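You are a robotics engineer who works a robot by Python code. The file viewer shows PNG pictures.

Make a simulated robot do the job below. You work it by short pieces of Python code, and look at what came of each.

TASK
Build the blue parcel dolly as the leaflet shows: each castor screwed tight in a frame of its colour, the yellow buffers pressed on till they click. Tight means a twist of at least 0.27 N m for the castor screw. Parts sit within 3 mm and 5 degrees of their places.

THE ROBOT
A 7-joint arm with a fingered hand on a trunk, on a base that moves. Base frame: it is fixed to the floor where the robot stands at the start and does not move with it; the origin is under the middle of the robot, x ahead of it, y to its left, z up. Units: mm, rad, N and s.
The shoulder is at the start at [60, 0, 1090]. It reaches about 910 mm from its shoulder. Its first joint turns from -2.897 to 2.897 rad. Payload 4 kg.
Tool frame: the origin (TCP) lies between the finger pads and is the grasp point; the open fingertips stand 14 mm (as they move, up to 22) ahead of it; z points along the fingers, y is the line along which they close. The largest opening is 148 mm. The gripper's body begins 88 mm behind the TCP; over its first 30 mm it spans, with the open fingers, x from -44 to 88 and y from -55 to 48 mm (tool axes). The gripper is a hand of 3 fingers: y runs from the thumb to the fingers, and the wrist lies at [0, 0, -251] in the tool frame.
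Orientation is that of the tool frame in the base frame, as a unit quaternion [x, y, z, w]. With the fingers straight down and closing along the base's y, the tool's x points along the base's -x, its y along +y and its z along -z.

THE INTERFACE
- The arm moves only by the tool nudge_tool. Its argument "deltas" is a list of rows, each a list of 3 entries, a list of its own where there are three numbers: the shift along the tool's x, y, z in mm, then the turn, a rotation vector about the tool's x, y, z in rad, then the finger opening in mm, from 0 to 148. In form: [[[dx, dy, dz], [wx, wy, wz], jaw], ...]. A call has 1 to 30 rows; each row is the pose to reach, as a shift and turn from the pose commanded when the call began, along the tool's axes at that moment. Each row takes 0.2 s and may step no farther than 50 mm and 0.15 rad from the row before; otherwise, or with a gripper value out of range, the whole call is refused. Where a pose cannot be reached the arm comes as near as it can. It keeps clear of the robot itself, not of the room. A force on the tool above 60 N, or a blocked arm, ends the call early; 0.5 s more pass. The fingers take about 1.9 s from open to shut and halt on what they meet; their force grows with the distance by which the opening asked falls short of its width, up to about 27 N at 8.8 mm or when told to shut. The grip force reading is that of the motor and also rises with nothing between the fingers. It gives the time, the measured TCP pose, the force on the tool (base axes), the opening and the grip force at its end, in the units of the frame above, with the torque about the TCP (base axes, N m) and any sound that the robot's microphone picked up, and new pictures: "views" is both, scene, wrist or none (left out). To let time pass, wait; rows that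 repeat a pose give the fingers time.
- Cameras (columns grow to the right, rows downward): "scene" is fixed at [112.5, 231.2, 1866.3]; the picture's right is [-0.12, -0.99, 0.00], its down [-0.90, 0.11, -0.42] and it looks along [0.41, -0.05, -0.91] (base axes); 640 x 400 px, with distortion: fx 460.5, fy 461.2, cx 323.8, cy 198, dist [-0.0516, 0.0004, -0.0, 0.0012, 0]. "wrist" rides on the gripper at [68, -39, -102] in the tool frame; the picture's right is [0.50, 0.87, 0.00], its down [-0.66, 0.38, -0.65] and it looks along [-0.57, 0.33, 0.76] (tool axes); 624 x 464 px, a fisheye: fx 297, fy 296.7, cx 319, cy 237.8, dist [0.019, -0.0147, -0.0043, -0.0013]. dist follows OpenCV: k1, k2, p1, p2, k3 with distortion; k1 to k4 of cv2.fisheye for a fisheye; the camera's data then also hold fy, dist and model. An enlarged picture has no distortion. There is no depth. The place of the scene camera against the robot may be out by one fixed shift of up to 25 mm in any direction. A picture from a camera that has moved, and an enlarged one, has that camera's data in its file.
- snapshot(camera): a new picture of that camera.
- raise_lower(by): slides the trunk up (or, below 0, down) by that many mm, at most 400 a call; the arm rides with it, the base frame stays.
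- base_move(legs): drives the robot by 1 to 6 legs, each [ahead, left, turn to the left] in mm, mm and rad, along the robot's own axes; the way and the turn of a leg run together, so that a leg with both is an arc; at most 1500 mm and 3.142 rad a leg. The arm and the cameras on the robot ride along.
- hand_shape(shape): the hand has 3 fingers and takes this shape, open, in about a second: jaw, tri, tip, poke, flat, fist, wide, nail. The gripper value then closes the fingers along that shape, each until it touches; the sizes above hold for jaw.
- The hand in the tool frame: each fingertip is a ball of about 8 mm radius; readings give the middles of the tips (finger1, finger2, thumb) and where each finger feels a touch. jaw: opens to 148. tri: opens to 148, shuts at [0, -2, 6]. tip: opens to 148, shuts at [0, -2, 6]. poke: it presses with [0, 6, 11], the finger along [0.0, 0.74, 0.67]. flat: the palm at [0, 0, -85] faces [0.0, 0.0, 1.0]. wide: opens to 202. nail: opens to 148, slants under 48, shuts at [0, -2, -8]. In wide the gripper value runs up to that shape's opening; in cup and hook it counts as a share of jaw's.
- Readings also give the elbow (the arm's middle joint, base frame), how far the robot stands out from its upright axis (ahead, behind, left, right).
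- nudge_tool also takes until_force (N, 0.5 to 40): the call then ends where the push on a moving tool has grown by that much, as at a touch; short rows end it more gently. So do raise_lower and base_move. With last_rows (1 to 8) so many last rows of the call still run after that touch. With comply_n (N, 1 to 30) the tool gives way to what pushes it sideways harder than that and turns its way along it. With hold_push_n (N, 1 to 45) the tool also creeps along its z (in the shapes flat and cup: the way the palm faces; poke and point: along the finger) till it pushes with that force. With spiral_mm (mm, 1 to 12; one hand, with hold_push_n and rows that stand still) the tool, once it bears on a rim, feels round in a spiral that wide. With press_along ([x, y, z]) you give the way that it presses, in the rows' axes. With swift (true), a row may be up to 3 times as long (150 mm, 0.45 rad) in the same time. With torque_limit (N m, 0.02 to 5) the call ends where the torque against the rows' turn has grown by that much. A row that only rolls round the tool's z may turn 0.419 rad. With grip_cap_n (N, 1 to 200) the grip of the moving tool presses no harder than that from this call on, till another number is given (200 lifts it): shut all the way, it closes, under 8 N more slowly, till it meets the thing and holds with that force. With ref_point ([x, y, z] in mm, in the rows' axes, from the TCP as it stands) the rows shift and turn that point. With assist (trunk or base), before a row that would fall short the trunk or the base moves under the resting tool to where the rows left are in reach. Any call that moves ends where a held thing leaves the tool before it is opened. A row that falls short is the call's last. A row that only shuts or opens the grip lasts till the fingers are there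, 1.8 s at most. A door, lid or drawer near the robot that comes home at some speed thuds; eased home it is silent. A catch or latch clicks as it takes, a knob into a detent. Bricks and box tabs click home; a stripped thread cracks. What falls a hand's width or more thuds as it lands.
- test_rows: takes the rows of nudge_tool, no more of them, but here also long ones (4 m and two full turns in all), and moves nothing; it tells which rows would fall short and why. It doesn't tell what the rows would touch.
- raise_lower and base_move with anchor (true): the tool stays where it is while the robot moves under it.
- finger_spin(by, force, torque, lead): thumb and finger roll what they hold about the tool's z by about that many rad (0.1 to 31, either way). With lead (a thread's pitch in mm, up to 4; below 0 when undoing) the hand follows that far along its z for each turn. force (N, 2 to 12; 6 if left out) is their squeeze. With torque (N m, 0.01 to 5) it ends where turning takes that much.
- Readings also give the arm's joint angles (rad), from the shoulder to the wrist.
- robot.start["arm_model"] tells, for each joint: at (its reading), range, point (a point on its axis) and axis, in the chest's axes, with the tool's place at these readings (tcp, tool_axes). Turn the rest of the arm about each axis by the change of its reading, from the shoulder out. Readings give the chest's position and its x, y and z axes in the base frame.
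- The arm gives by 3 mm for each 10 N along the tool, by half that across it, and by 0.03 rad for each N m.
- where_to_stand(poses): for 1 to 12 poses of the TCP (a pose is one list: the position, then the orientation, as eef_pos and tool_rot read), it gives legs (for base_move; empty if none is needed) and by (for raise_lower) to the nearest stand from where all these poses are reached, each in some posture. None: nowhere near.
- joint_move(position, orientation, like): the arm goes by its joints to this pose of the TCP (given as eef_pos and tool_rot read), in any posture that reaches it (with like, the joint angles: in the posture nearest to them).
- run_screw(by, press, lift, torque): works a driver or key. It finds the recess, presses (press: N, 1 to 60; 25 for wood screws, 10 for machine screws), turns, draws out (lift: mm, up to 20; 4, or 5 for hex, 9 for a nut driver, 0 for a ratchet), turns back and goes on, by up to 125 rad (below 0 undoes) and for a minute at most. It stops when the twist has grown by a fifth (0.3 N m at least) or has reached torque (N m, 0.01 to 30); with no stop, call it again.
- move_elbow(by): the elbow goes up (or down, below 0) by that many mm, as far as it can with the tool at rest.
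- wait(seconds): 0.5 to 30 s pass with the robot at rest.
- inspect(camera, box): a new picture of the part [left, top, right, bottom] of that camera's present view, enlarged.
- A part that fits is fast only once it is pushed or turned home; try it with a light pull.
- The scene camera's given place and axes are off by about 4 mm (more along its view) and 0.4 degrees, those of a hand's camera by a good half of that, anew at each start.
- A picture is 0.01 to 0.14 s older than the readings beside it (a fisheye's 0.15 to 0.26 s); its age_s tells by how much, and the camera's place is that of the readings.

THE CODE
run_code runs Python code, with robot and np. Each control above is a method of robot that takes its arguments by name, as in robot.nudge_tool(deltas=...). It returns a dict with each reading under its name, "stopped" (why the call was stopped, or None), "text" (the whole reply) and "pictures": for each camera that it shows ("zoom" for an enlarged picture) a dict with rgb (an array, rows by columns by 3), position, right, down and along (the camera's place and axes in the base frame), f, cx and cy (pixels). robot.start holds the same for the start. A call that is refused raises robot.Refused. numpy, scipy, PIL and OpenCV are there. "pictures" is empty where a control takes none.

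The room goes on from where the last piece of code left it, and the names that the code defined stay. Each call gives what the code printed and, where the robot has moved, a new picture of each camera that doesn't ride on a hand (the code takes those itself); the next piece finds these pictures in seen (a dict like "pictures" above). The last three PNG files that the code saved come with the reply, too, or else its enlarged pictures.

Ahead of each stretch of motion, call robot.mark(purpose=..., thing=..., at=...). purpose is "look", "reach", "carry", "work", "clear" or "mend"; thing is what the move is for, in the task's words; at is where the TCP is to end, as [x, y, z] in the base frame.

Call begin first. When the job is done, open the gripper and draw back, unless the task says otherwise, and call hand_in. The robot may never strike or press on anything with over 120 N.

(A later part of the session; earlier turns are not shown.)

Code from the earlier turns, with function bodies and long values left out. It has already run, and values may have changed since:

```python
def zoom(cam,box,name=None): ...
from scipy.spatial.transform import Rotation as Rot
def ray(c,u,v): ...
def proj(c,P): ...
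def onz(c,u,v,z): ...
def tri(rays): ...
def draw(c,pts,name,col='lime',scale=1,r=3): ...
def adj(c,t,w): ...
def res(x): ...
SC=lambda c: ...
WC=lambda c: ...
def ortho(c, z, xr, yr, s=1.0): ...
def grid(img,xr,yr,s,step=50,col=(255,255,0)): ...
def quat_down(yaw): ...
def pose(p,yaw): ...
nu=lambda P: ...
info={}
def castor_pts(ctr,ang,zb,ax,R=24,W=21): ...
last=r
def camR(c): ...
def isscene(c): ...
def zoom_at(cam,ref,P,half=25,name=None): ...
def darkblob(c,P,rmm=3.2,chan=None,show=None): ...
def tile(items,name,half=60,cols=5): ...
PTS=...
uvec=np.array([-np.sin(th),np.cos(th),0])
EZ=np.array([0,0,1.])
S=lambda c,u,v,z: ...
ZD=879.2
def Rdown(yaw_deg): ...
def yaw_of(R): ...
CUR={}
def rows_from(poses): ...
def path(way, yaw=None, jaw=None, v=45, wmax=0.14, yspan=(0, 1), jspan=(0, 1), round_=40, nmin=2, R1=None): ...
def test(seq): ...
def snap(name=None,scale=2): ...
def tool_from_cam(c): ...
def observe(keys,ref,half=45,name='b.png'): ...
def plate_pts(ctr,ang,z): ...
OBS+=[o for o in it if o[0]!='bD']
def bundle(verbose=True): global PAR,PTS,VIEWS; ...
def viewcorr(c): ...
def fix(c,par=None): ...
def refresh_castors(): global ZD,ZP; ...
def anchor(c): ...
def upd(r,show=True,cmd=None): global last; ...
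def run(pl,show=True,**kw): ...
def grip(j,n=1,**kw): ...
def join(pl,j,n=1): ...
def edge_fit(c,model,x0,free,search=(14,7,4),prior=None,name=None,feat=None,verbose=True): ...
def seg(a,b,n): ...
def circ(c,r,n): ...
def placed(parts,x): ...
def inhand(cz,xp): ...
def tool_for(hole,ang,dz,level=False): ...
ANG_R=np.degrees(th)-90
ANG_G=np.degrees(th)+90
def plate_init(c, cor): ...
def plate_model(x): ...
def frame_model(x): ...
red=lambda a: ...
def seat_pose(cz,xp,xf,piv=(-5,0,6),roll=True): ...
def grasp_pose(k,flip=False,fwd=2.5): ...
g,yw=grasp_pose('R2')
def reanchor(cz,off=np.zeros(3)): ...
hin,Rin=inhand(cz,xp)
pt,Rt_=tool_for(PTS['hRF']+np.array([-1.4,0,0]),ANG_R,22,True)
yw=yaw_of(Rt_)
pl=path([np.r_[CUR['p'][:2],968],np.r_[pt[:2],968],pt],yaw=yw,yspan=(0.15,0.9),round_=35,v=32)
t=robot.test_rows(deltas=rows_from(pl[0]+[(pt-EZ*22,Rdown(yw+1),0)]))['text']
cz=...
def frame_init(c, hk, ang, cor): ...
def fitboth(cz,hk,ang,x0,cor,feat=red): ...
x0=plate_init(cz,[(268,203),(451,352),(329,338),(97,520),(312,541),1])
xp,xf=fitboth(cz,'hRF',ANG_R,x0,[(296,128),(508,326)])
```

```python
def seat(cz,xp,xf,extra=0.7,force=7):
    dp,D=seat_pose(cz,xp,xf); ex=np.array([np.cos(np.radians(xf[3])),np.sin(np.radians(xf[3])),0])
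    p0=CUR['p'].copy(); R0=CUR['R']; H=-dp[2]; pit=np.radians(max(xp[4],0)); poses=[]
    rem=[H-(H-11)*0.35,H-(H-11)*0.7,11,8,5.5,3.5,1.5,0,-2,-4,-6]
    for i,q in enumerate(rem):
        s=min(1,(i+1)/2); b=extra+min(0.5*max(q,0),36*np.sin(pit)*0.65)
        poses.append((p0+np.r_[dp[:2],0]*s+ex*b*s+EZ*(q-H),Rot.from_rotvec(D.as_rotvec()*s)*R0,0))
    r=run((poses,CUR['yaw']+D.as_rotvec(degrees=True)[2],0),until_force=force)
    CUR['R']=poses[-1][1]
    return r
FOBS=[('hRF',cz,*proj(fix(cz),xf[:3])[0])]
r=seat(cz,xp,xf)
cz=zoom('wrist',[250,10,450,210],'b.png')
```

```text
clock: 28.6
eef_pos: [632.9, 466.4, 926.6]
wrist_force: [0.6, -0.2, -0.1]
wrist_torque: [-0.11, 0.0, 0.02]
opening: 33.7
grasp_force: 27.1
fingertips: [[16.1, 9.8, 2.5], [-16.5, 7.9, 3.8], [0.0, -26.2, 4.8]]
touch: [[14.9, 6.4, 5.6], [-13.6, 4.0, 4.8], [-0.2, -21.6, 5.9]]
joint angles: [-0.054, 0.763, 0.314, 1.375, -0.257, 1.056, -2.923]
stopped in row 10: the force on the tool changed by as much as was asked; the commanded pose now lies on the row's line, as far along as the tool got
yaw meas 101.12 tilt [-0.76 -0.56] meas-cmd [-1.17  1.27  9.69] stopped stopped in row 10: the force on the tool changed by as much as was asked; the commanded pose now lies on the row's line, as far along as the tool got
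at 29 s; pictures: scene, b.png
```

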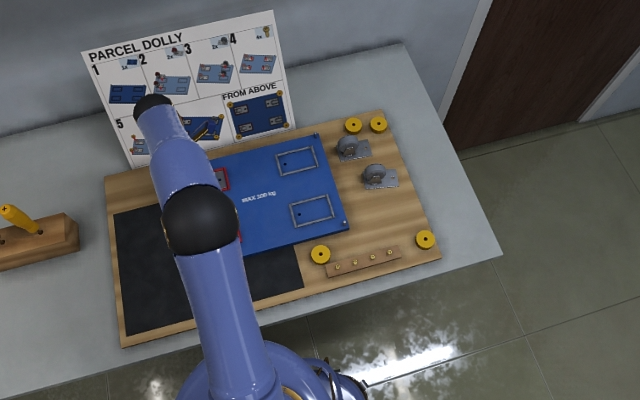

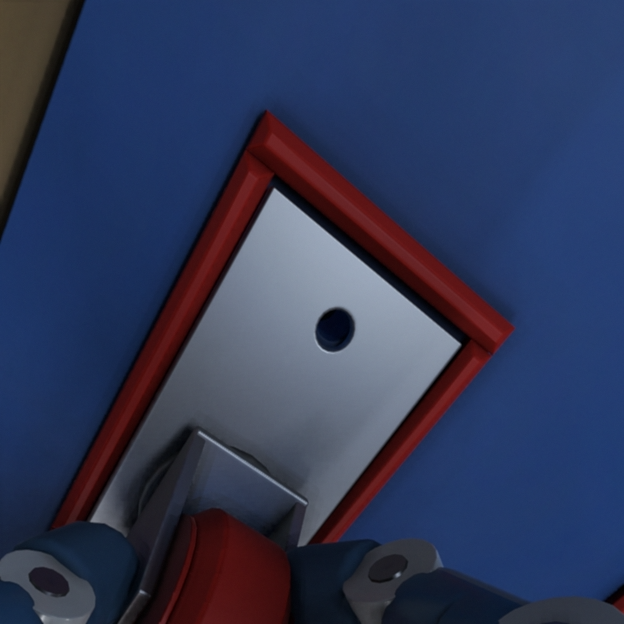

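```python
x0=plate_init(cz,[(274,187),(462,344),(335,329),(91,522),(306,540),1])
xp,xf=fitboth(cz,'hRF',ANG_R,x0,[(268,111),(515,328)])
```

```text
fit n 84 of 86 med err px 0.03 [647.54 412.1  881.38 -81.21   0.     0.    30.7   18.5    2.5 ]
fit n 102 of 102 med err px 0.2 [646.89 413.1  883.46 -81.54   2.92   0.53  23.83  11.8    3.86]
frame vs map [-2.93  0.17  1.99]
plate hole rel frame hole (along, across, up of seat) [-1.09 -0.48 -0.92] yaw -0.33 pitch,roll [2.92 0.53]
at 29 s; pictures: b.png, a.png
```

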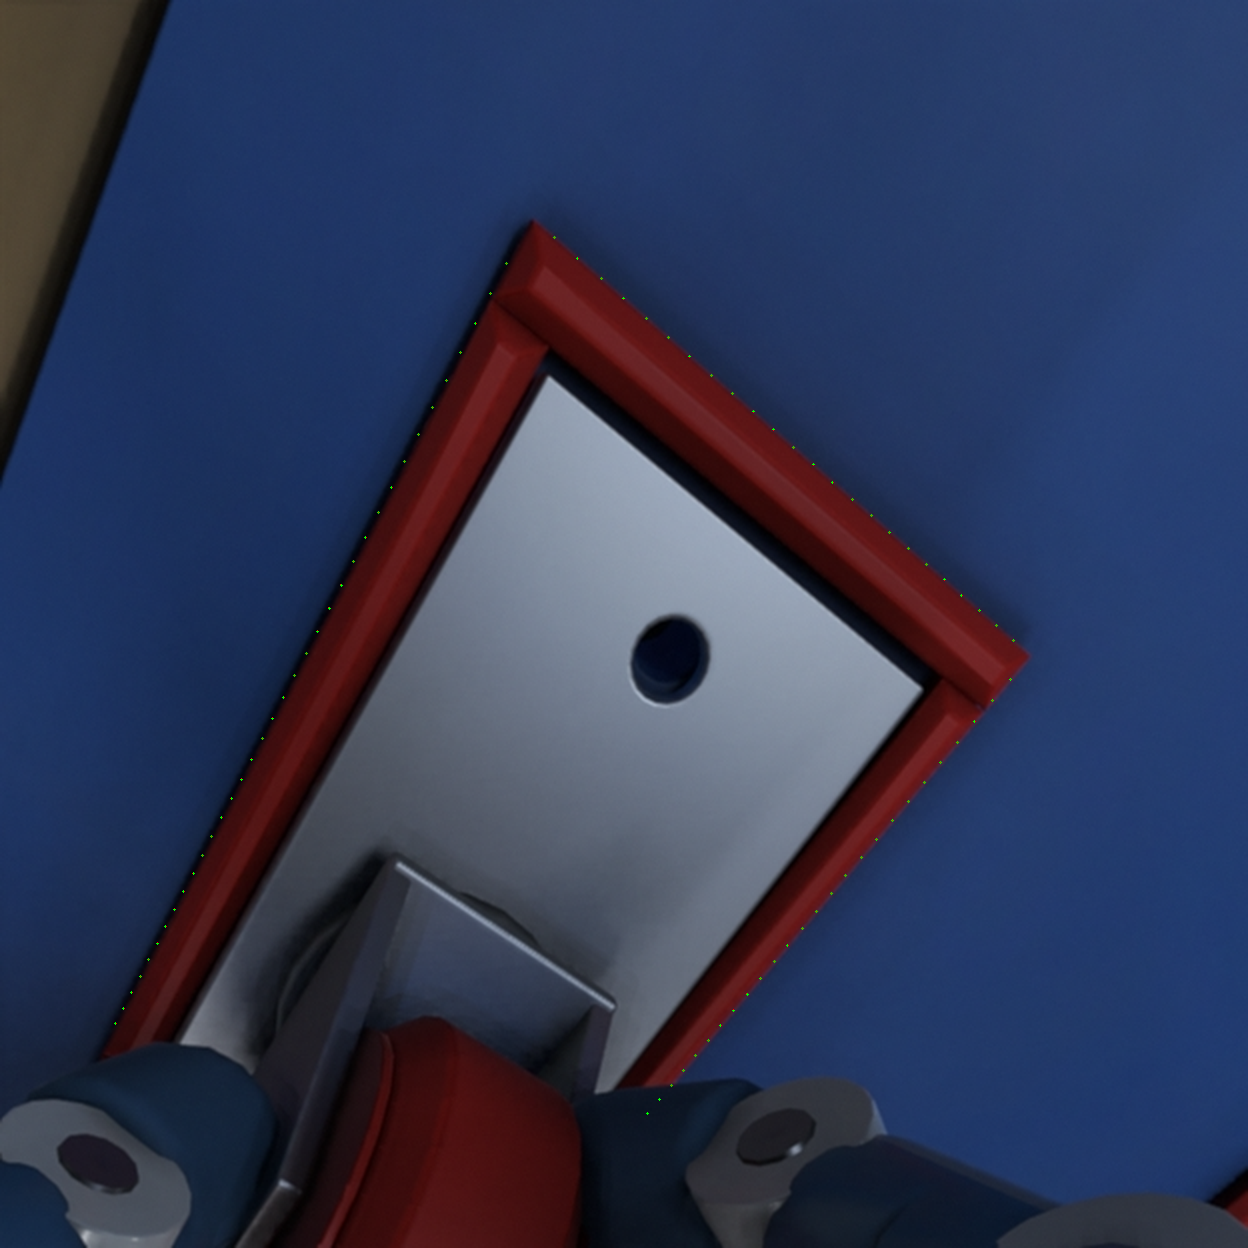

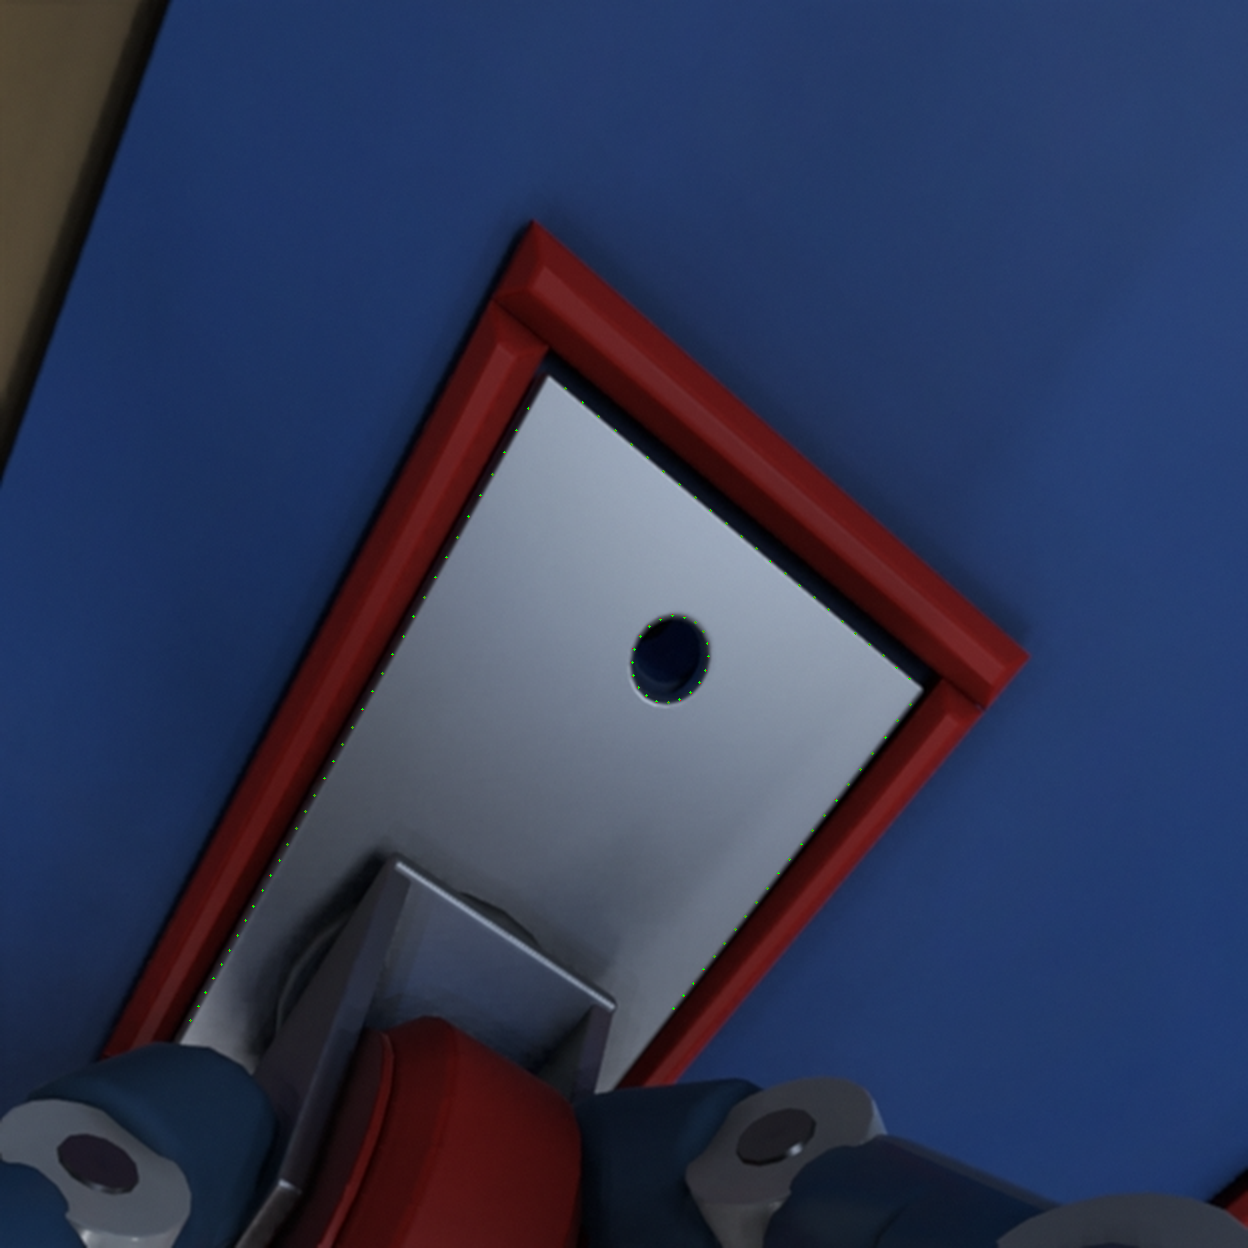

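```python
FOBS.append(('hRF',cz,*proj(fix(cz),xf[:3])[0]))
ex=-uvec; p0=CUR['p'].copy(); R0=CUR['R']
poses=[(p0+ex*a-EZ*b,R0,0) for a,b in [(1.5,0),(2.4,1),(2.4,2.5),(2.0,4),(1.6,5.5),(1.5,7),(1.5,8.5)]]
r=run((poses,CUR['yaw'],0),until_force=8); CUR['R']=R0
cz=zoom('wrist',[250,10,450,210],'b.png')
xp=edge_fit(cz,plate_model,[*(xf[:3]+EZ*2),ANG_R,0,0,23.83,11.8,3.86],[0,1,2,3,4,5],search=(12,6,4,3),name='a.png',prior=[2,2,1,1,2,1,1,1,1])
```

```text
clock: 30.7
eef_pos: [634.3, 464.3, 924.3]
wrist_force: [-0.5, 1.3, 1.2]
wrist_torque: [-0.14, 0.02, 0.0]
opening: 34.6
grasp_force: 26.7
fingertips: [[14.5, 9.9, 2.7], [-16.5, 7.3, 4.6], [-0.1, -27.0, 5.3]]
touch: [[13.8, 6.7, 7.5], [-14.7, 2.8, 4.7], [0.2, -21.8, 4.4]]
joint angles: [-0.038, 0.771, 0.344, 1.375, -0.29, 1.061, -2.902]
stopped in row 7: the force on the tool changed by as much as was asked; the commanded pose now lies on the row's line, as far along as the tool got
yaw meas 101.35 tilt [-0.71 -1.05] meas-cmd [ 1.17 -0.62  6.2 ] stopped stopped in row 7: the force on the tool changed by as much as was asked; the commanded pose now lies on the row's line, as far along as the tool got
fit n 102 of 102 med err px 0.03 [646.7  412.32 882.21 -81.41   0.7    0.99  23.83  11.8    3.86]
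at 31 s; pictures: scene, b.png, a.png
```

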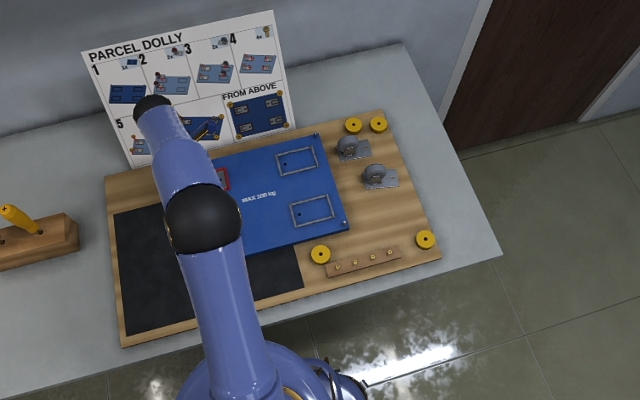

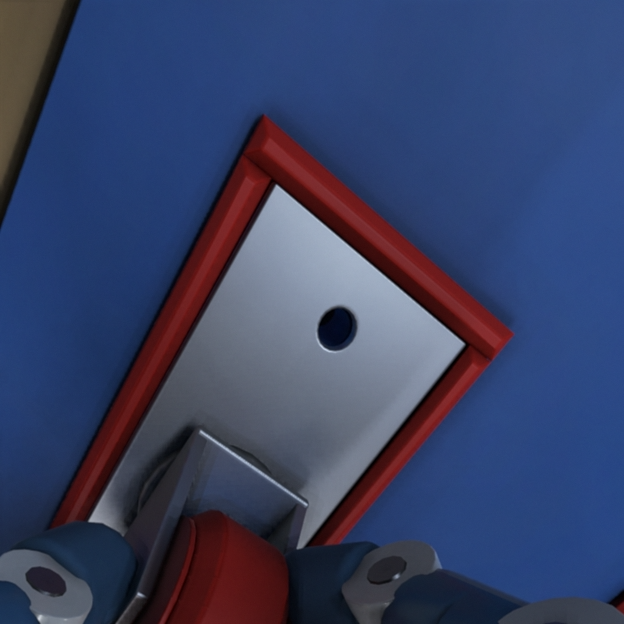

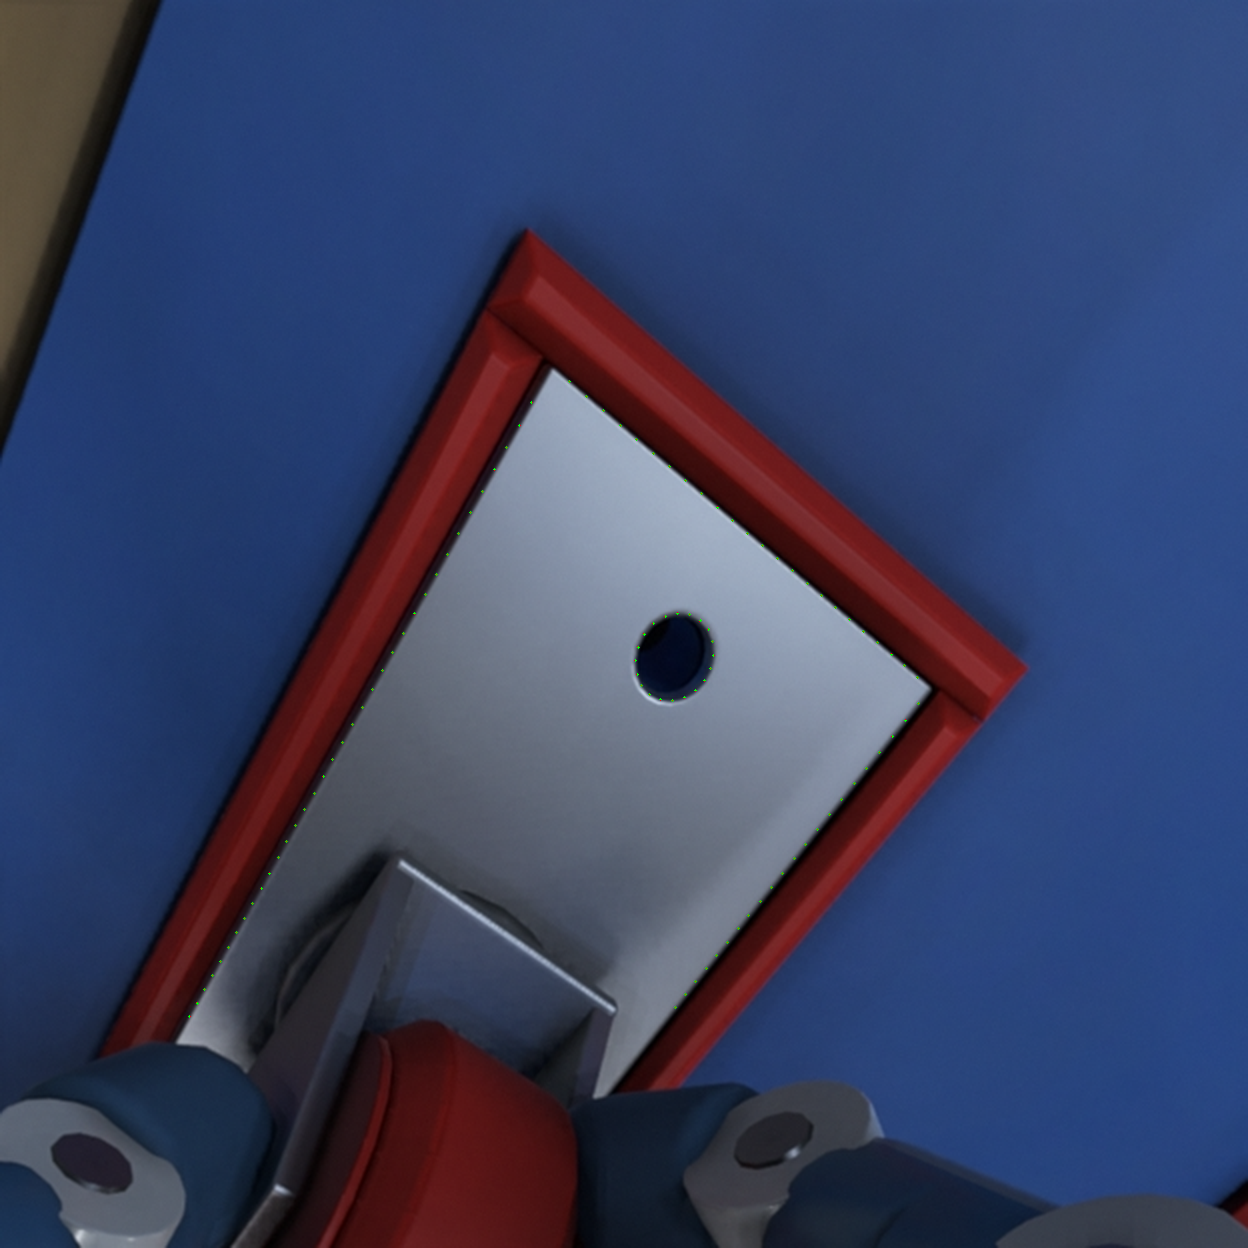

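```python
w6=snap()
p,R=tool_from_cam(w6)
P=np.vstack([seg((22,-27,41),(22,20,41),20)[0],seg((22,-27,41),(-59,-27,41),30)[0],seg((22,20,41),(-59,20,41),30)[0],seg((-59,-27,41),(-59,20,41),20)[0],circ((-47,-3.4,41),3.8,12)[0]])
draw(fix(w6),p+R.apply(P),'a.png',scale=2,r=1)
OBS+=FOBS
bundle()
```

```text
scene [ 13.37  -3.16 -17.34] [-0.01 -0.34 -0.39] wrist [-1.49 -1.4  -1.41] [ 0.02  0.07 -0.08] cost 15.4
[[-0.49  0.01 -0.15  0.01  0.02 -0.02]
 [-0.33 -0.22 -0.2   0.01  0.05 -0.03]
 [ 0.27  0.09 -0.07  0.   -0.01 -0.  ]
 [ 0.05 -0.17 -0.02 -0.   -0.    0.  ]]
hRN [513.74 390.28 879.87] [0.06, 0.12]
hRF [648.15 411.41 879.86] [0.04, 0.28, 0.04, 0.03, 0.02]
hGN [538.53 234.06 879.86] [0.04, 0.4, 0.08, 0.14]
hGF [673.03 255.46 879.86] [0.05, 0.18, 0.08, 0.06]
bA [446.01 -40.57 876.42] [0.22, 0.17, 0.07, 0.07]
bB [440.03 196.81 876.41] [0.18, 0.35, 0.09]
bC [762.04  10.62 876.43] [0.01, 0.38, 0.22]
bD [766.65  74.29 876.42] [0.0]
pR1 [468.44  84.28 863.13] [0.15, 0.25, 0.08, 0.1]
pR2 [649.45 582.64 863.11] [0.04, 0.17]
pG1 [613.04   1.47 863.12] [0.0]
pG2 [703.01  52.97 863.12] [0.01, 0.03]
scr1 [424.95  45.3  878.38] [0.26, 0.29, 0.08]
scr2 [418.53  84.76 878.35] [0.22, 0.41]
scr3 [412.41 124.16 878.39] [0.24, 0.42]
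scr4 [406.21 163.81 878.35] [0.04, 0.12]
at 31 s; pictures: a.png
```

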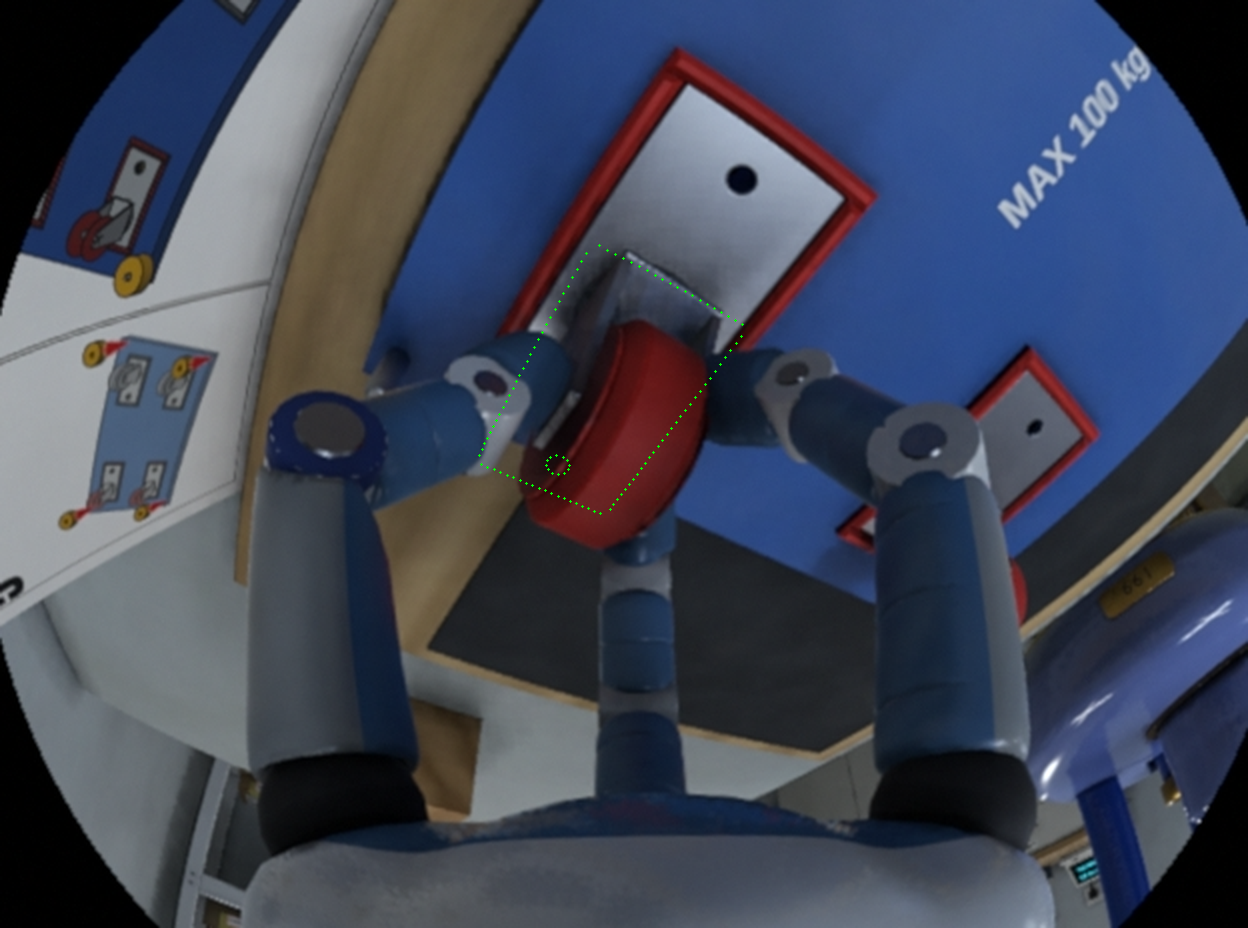

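```python
refresh_castors()
robot.mark(purpose='clear',thing='second red castor',at=[float(a) for a in CUR['p']+EZ*45])
Rk=CUR['R']; r=grip(54,show=False); print(r['opening'],r['wrist_force'])
g,yw=grasp_pose('G1',flip=True,fwd=2); print(g,yw)
robot.mark(purpose='reach',thing='grey castor',at=[float(a) for a in g])
pl=path([np.r_[CUR['p'][:2],985],np.r_[g[:2],985],g+EZ*48],yaw=yw,jaw=56,yspan=(0.1,1),round_=35,wmax=0.147)
print(len(pl[0]))
t=robot.test_rows(deltas=rows_from(pl[0][:30]))['text']; print(t)
if t.startswith('every'):
    r=run(pl)
    w7=snap('c.png')
    s2=zoom('scene',[165,155,265,265],'b.png')
```

```text
55.4 [-0.3, -0.4, 0.4]
[618.28  44.99 903.62] -92.40766514761805
29
every row is in reach
fingertips at the last pose, as now bent (base frame): [[637.0, 74.0, 945.0], [634.0, 13.0, 946.0], [583.0, 46.0, 945.0]]
clock: 38.1
eef_pos: [619.0, 44.4, 950.8]
wrist_force: [0.0, -1.5, -0.2]
wrist_torque: [0.0, -0.05, -0.03]
opening: 56.9
grasp_force: 0.1
fingertips: [[30.6, 18.2, 5.7], [-30.8, 18.1, 5.0], [0.3, -35.4, 6.6]]
joint angles: [0.307, 0.871, -0.384, 1.108, 0.309, 1.21, -0.632]
yaw meas -92.51 tilt [ 0.07 -0.41] meas-cmd [ 0.72 -0.59 -0.82] stopped None
at 38 s; pictures: scene, c.png, b.png
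```

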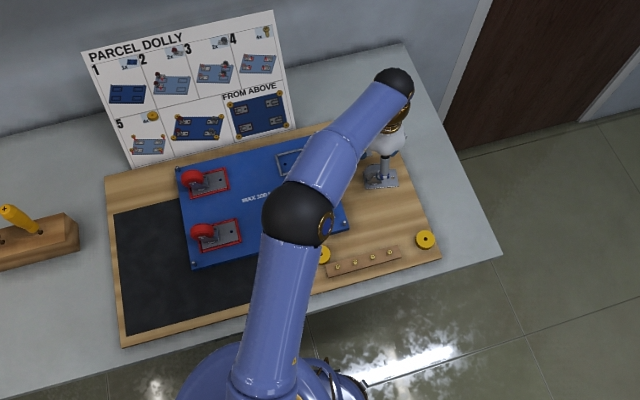

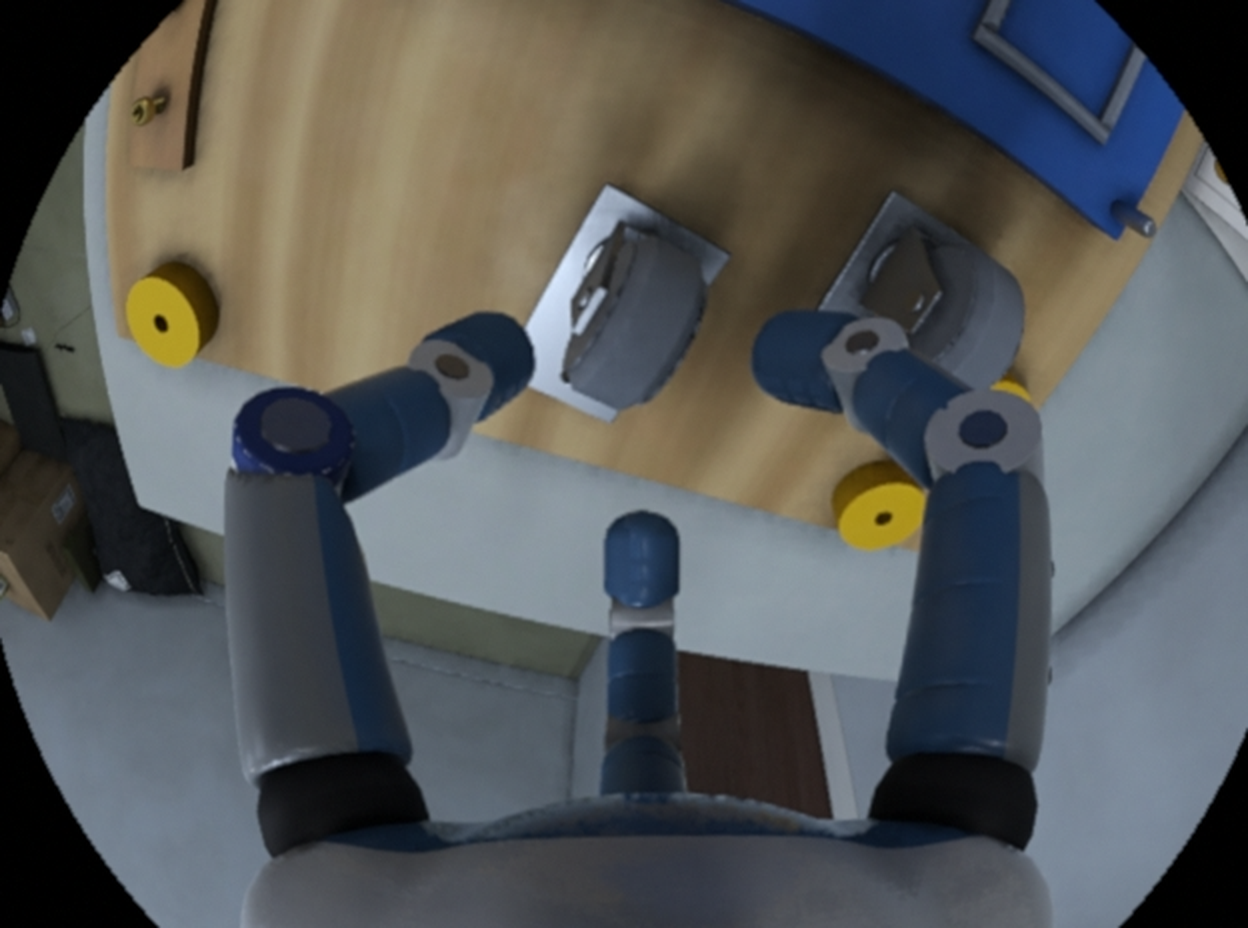

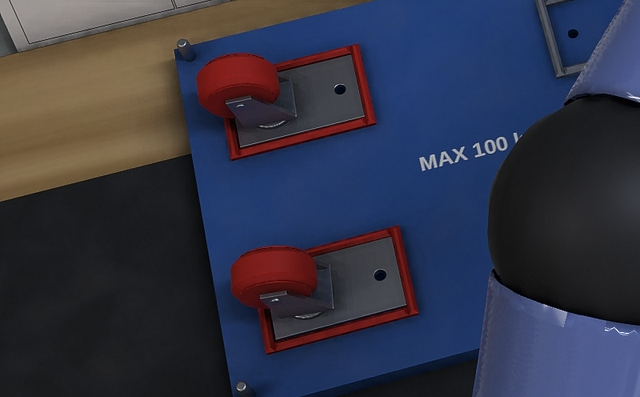

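```python
def plate_back(x):
    w,e,r=x[6:9]
    return placed([seg((-e,-w,0),(-e,w,0),30),seg((-e,-w,0),(-42,-w,0),22),seg((-e,w,0),(-59,w,0),12)],x)
it=observe(['bA','bC'],w7,name='b.png')
cz=zoom('wrist',[240,60,400,220])
xp=edge_fit(cz,plate_back,[*PTS['pG1'],info['G1']['ang'],0,0,23.83,69.9,3.86],[0,1,3],search=(20,10,5,3),name='a.png')
print(xp[:3]-PTS['pG1'])
OBS+=it+[('pG1',cz,*proj(fix(cz),xp[:3])[0])]
bundle(); refresh_castors()
```

```text
fit n 64 of 64 med err px 0.38 [614.22   0.6  863.12 -92.61   0.     0.    23.83  69.9    3.86]
[ 1.17 -0.87  0.  ]
scene [ 10.77  -0.69 -18.18] [-0.16 -0.5  -0.4 ] wrist [-1.4  -1.56 -1.56] [-0.    0.02 -0.2 ] cost 49.8
[[-0.05 -0.36 -0.23  0.02  0.01 -0.1 ]
 [ 0.3   0.03 -0.08  0.   -0.01 -0.  ]
 [ 0.1  -0.21 -0.03 -0.   -0.    0.  ]
 [-0.24  0.09  0.05 -0.01  0.09  0.56]]
hRN [513.79 390.13 879.48] [0.05, 0.1]
hRF [648.36 411.33 879.48] [0.02, 0.33, 0.0, 0.03, 0.02]
hGN [538.77 233.9  879.47] [0.05, 0.4, 0.07, 0.12]
hGF [673.48 255.34 879.47] [0.03, 0.12, 0.13, 0.01]
bA [446.13 -40.8  876.34] [0.22, 0.24, 0.21, 0.16, 0.73]
bB [440.09 196.56 876.33] [0.25, 0.42, 0.11]
bC [762.72   9.97 876.44] [0.23, 0.49, 0.29, 0.48]
bD [767.49  73.88 876.37] [0.0]
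pR1 [468.75  84.   862.56] [0.08, 0.37, 0.07, 0.07]
pR2 [649.59 582.5  862.52] [0.06, 0.17]
pG1 [614.45   0.71 862.49] [0.53, 0.3]
pG2 [704.03  52.47 862.52] [0.05, 0.11]
scr1 [425.12  45.   878.02] [0.3, 0.28, 0.08]
scr2 [418.7   84.5  877.98] [0.22, 0.41]
scr3 [412.55 123.93 878.01] [0.23, 0.42]
scr4 [406.32 163.61 877.98] [0.06, 0.17]
at 38 s; pictures: b.png, a.png
```

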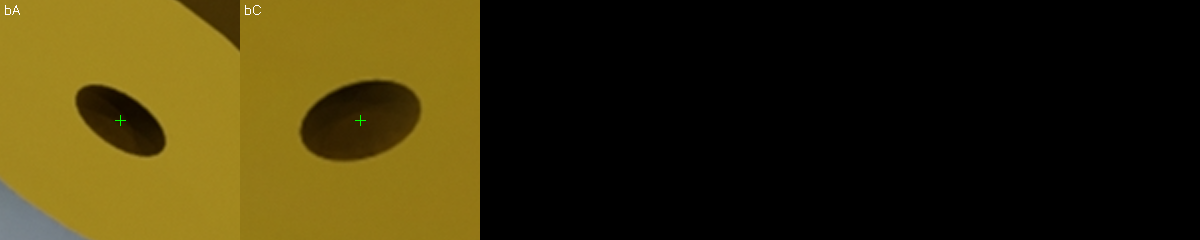

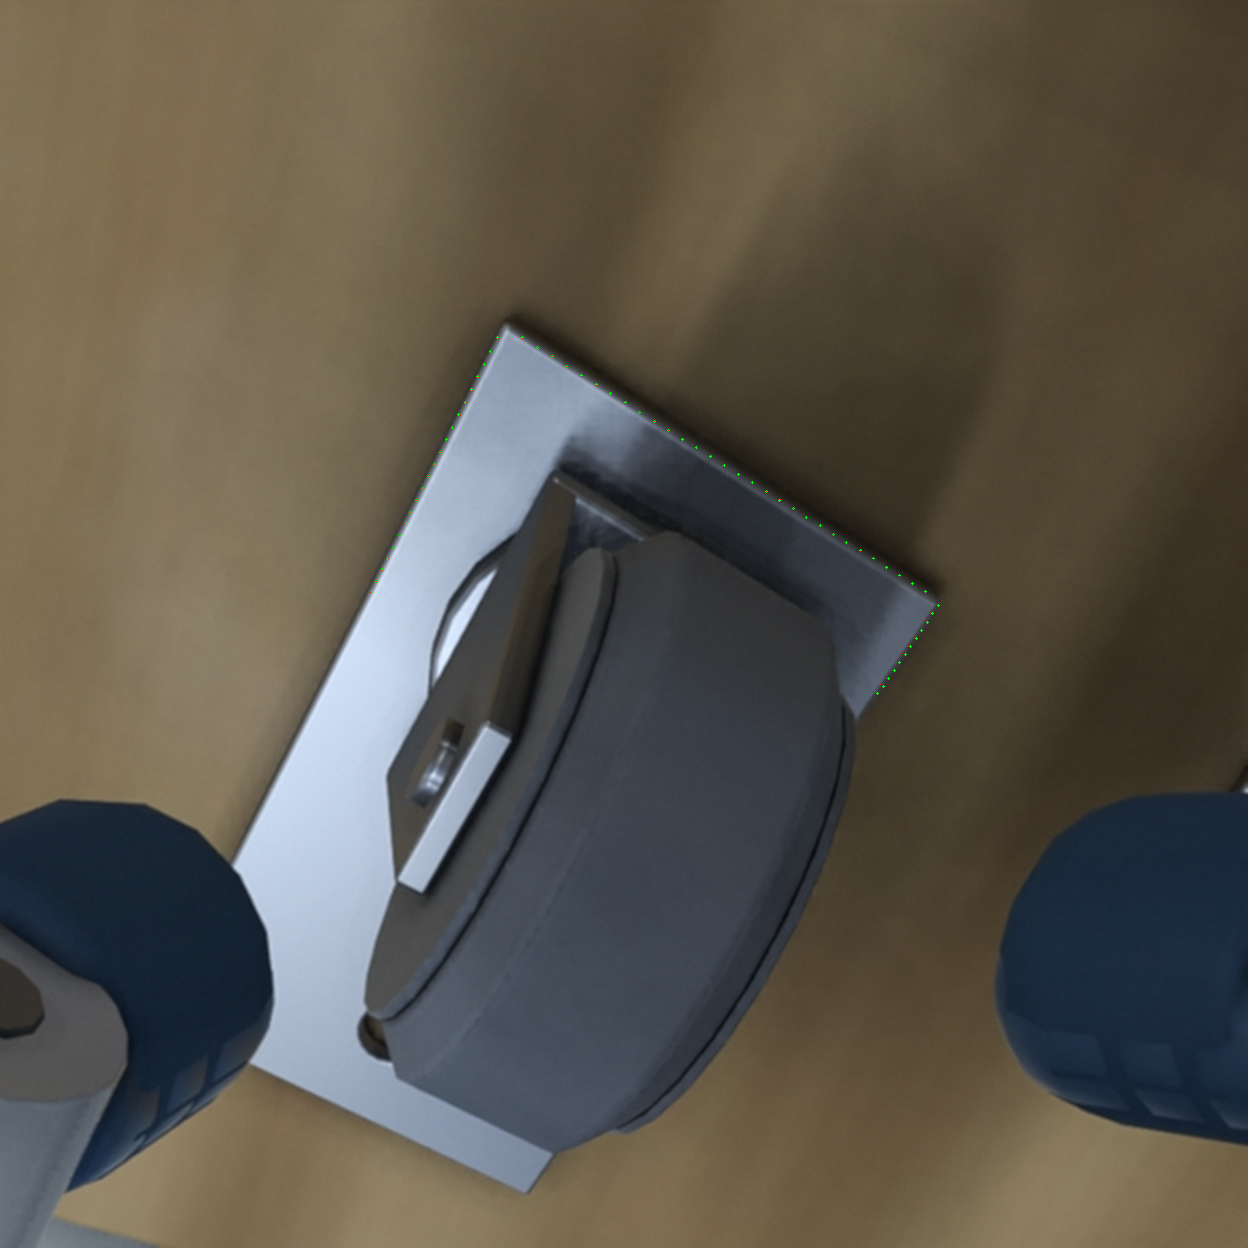

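```python
OBS=OBS[:-1]
c=zoom('scene',[345,195,425+20,255])
b=darkblob(c,PTS['bA'],chan=0); print('bA now',S(c,*b,PTS['bA'][2])-PTS['bA'])
for k,c,u,v in it: print(k,c['position'],c['along'],c['right'],c['f'],c['cx'],c['cy'],u,v)
print(w7['position'],w7['along'],w7['right'])
bundle(); refresh_castors()
```

```text
bA now [-0.35  0.02  0.  ]
bA [ 583.8  114.4 1052.2] [ 0.31 -0.58 -0.75] [0.89 0.46 0.  ] 769.5 1211.0 609.1 392.4408115358819 347.80466130114013
bC [ 583.8  114.4 1052.2] [ 0.31 -0.58 -0.75] [0.89 0.46 0.  ] 1666.7 -454.4 194.6 275.8798063229849 322.285768536979
[ 583.8  114.4 1052.2] [ 0.31 -0.58 -0.75] [0.89 0.46 0.  ]
scene [ 11.02  -0.58 -19.08] [-0.16 -0.49 -0.42] wrist [-0.93 -1.52 -1.53] [ 0.   -0.01 -0.21] cost 44.6
[[-0.36 -0.41 -0.18  0.02  0.01 -0.1 ]
 [ 0.26  0.06 -0.07  0.   -0.01 -0.  ]
 [ 0.07 -0.18 -0.03 -0.   -0.    0.  ]
 [ 0.08  0.11  0.07 -0.01  0.13  0.47]]
hRN [513.63 390.01 879.63] [0.05, 0.11]
hRF [648.07 411.14 879.62] [0.02, 0.32, 0.03, 0.03, 0.02]
hGN [538.55 233.94 879.62] [0.07, 0.4, 0.09, 0.1]
hGF [673.11 255.31 879.62] [0.04, 0.16, 0.14, 0.04]
bA [446.   -40.55 876.38] [0.24, 0.2, 0.23, 0.17, 0.66]
bB [439.96 196.68 876.41] [0.24, 0.4, 0.1]
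bC [762.4   10.14 876.54] [0.15, 0.46, 0.32, 0.62]
bD [766.97  74.   876.44] [0.0]
pR1 [468.5   84.22 862.97] [0.15, 0.23, 0.06, 0.05]
pR2 [649.2  582.   862.95] [0.07, 0.26]
pG1 [613.3    1.19 862.96] [0.0]
pG2 [703.39  52.69 862.96] [0.05, 0.11]
scr1 [424.98  45.27 878.1 ] [0.28, 0.28, 0.08]
scr2 [418.55  84.73 878.07] [0.22, 0.4]
scr3 [412.41 124.13 878.1 ] [0.24, 0.42]
scr4 [406.2  163.76 878.06] [0.06, 0.16]
at 38 s; pictures: 108_zoom.png
```

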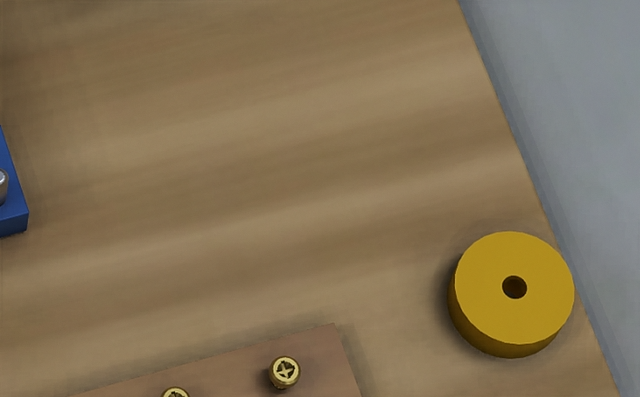

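```python
OBS=[o for o in OBS if np.linalg.norm(o[1]['position']-w7['position'])>0.3]
bundle(False); refresh_castors()
xp=edge_fit(cz,plate_back,xp,[0,1,3],search=(8,5,3))
g,yw=grasp_pose('G1',flip=True,fwd=2)
reanchor(cz,xp[:3]-PTS['pG1'])
r=run(join(path([np.r_[g[:2],930],g],yaw=yw,v=22),0),grip_cap_n=27)
cz=zoom('wrist',[230,80,400,250])
xp=edge_fit(cz,plate_back,[*xp[:3],xp[3],0,0,23.83,69.9,3.86],[0,1,3],search=(25,12,5,3),name='a.png')
hin,Rin=inhand(cz,xp); print(hin,(Rin*Rot.from_euler('y',180,degrees=True)).as_rotvec(degrees=True))
```

```text
scene [ 13.37  -3.16 -17.34] [-0.01 -0.34 -0.39] wrist [-1.49 -1.4  -1.41] [ 0.02  0.07 -0.08] cost 15.4
fit n 64 of 64 med err px 0.25 [614.24   0.6  863.12 -92.6    0.     0.    23.83  69.9    3.86]
clock: 40.9
eef_pos: [616.3, 44.8, 902.4]
wrist_force: [0.1, 0.3, -0.1]
wrist_torque: [0.03, -0.04, 0.02]
opening: 34.8
grasp_force: 19.3
fingertips: [[21.3, 13.1, 4.0], [-19.0, 13.1, 5.1], [-0.3, -20.8, 4.8]]
touch: [[17.6, 10.8, 4.6], [-16.6, 9.5, 3.7], [0.0, -17.5, 5.1]]
joint angles: [0.319, 0.925, -0.361, 1.155, 0.323, 1.122, -0.649]
yaw meas -92.27 tilt [-0.32  0.33] meas-cmd [-1.98 -0.19 -1.22] stopped None
fit n 63 of 64 med err px 0.26 [616.19   3.46 863.12 -88.98   0.     0.    23.83  69.9    3.86]
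[-41.74   0.96  39.63] [-0.19 -0.22 -3.36]
at 41 s; pictures: scene, a.png
```

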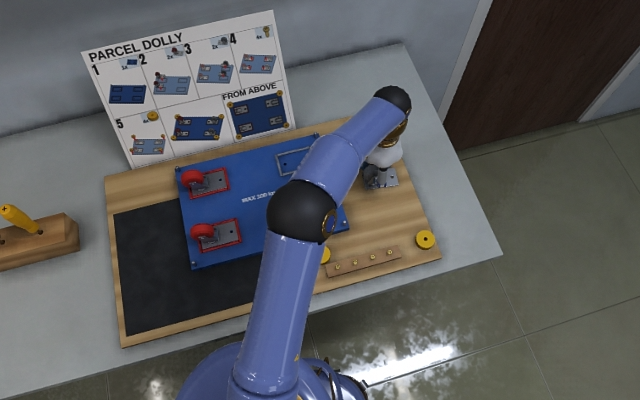

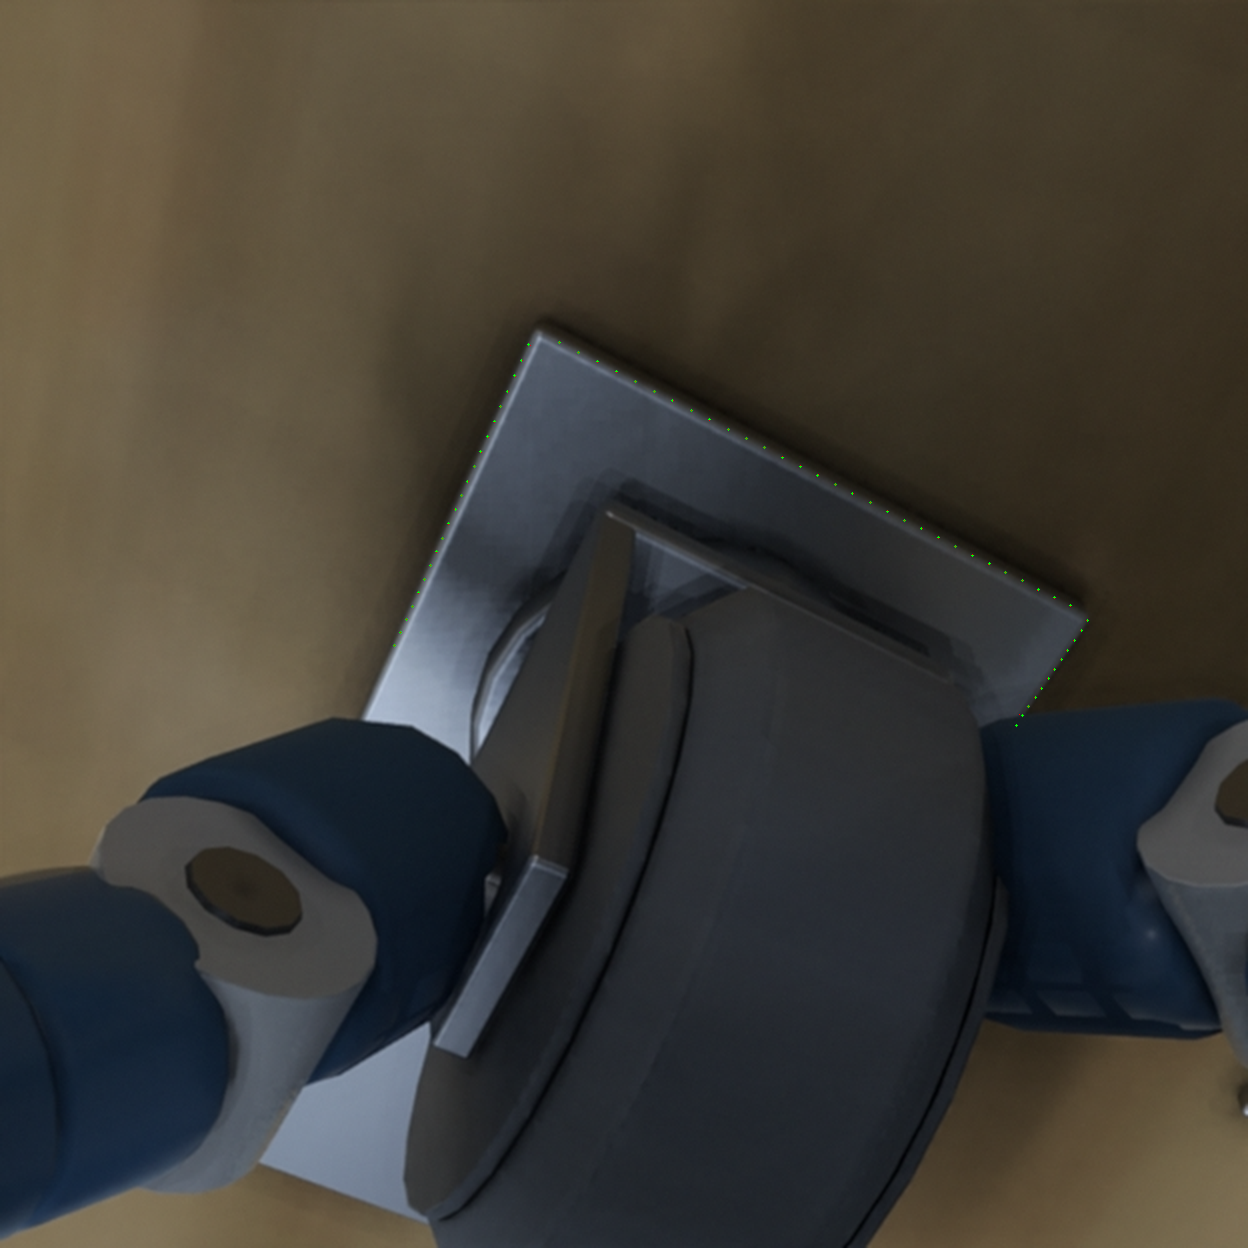

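```python
def plate_back2(x):
    w,e,r=x[6:9]
    return placed([seg((-e,-w,0),(-e,w,0),30),seg((-e,-w,0),(-42,-w,0),22),seg((-e,w,0),(-61,w,0),10),seg((11.8,-19,0),(11.8,-6,0),14)],x)
xq=edge_fit(cz,plate_back2,xp,[0,1,2,3,4,5],search=(10,5,3),name='a.png',prior=[2,2,2,2,3,3,1,1,1])
czG1=cz; xpG1=xp
pt,Rt_=tool_for(PTS['hGN'],ANG_G,19,True); yw=yaw_of(Rt_)-360; print(pt,yw)
robot.mark(purpose='carry',thing='grey castor',at=[float(a) for a in pt-EZ*19])
pl=path([np.r_[CUR['p'][:2],975],np.r_[pt[:2],975],pt],yaw=yw,yspan=(0.1,0.97),round_=40,wmax=0.147)
print(len(pl[0])); t=robot.test_rows(deltas=rows_from(pl[0]+[(pt-EZ*19,Rdown(yw-2),0)]))['text']; print(t)
if t.startswith('every'):
    r=run(pl)
    cz=zoom('wrist',[230,80,400,250],'b.png')
    w8=snap('c.png')
```

```text
fit n 73 of 76 med err px 0.23 [616.11   3.38 863.96 -89.1   -0.92  -0.37  23.83  69.9    3.86]
[543.48 192.6  941.5 ] -264.5023750963855
27
every row is in reach
fingertips at the last pose, as now bent (base frame): [[530.0, 171.0, 919.0], [528.0, 211.0, 918.0], [563.0, 194.0, 918.0]]
clock: 46.8
eef_pos: [541.2, 191.1, 942.9]
wrist_force: [0.3, 0.2, -1.5]
wrist_torque: [0.0, 0.0, -0.02]
opening: 35.7
grasp_force: 27.1
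fingertips: [[20.3, 10.8, 3.8], [-18.7, 10.0, 4.0], [0.2, -22.5, 3.9]]
touch: [[19.0, 8.7, 5.5], [-16.2, 6.0, 4.5], [-0.4, -18.8, 4.4]]
joint angles: [-0.445, 0.756, -1.065, 1.78, 0.749, 1.075, 2.15]
yaw meas 95.51 tilt [-0.16 -0.01] meas-cmd [-2.28 -1.5   1.4 ] stopped None
at 47 s; pictures: scene, a.png, b.png, c.png
```

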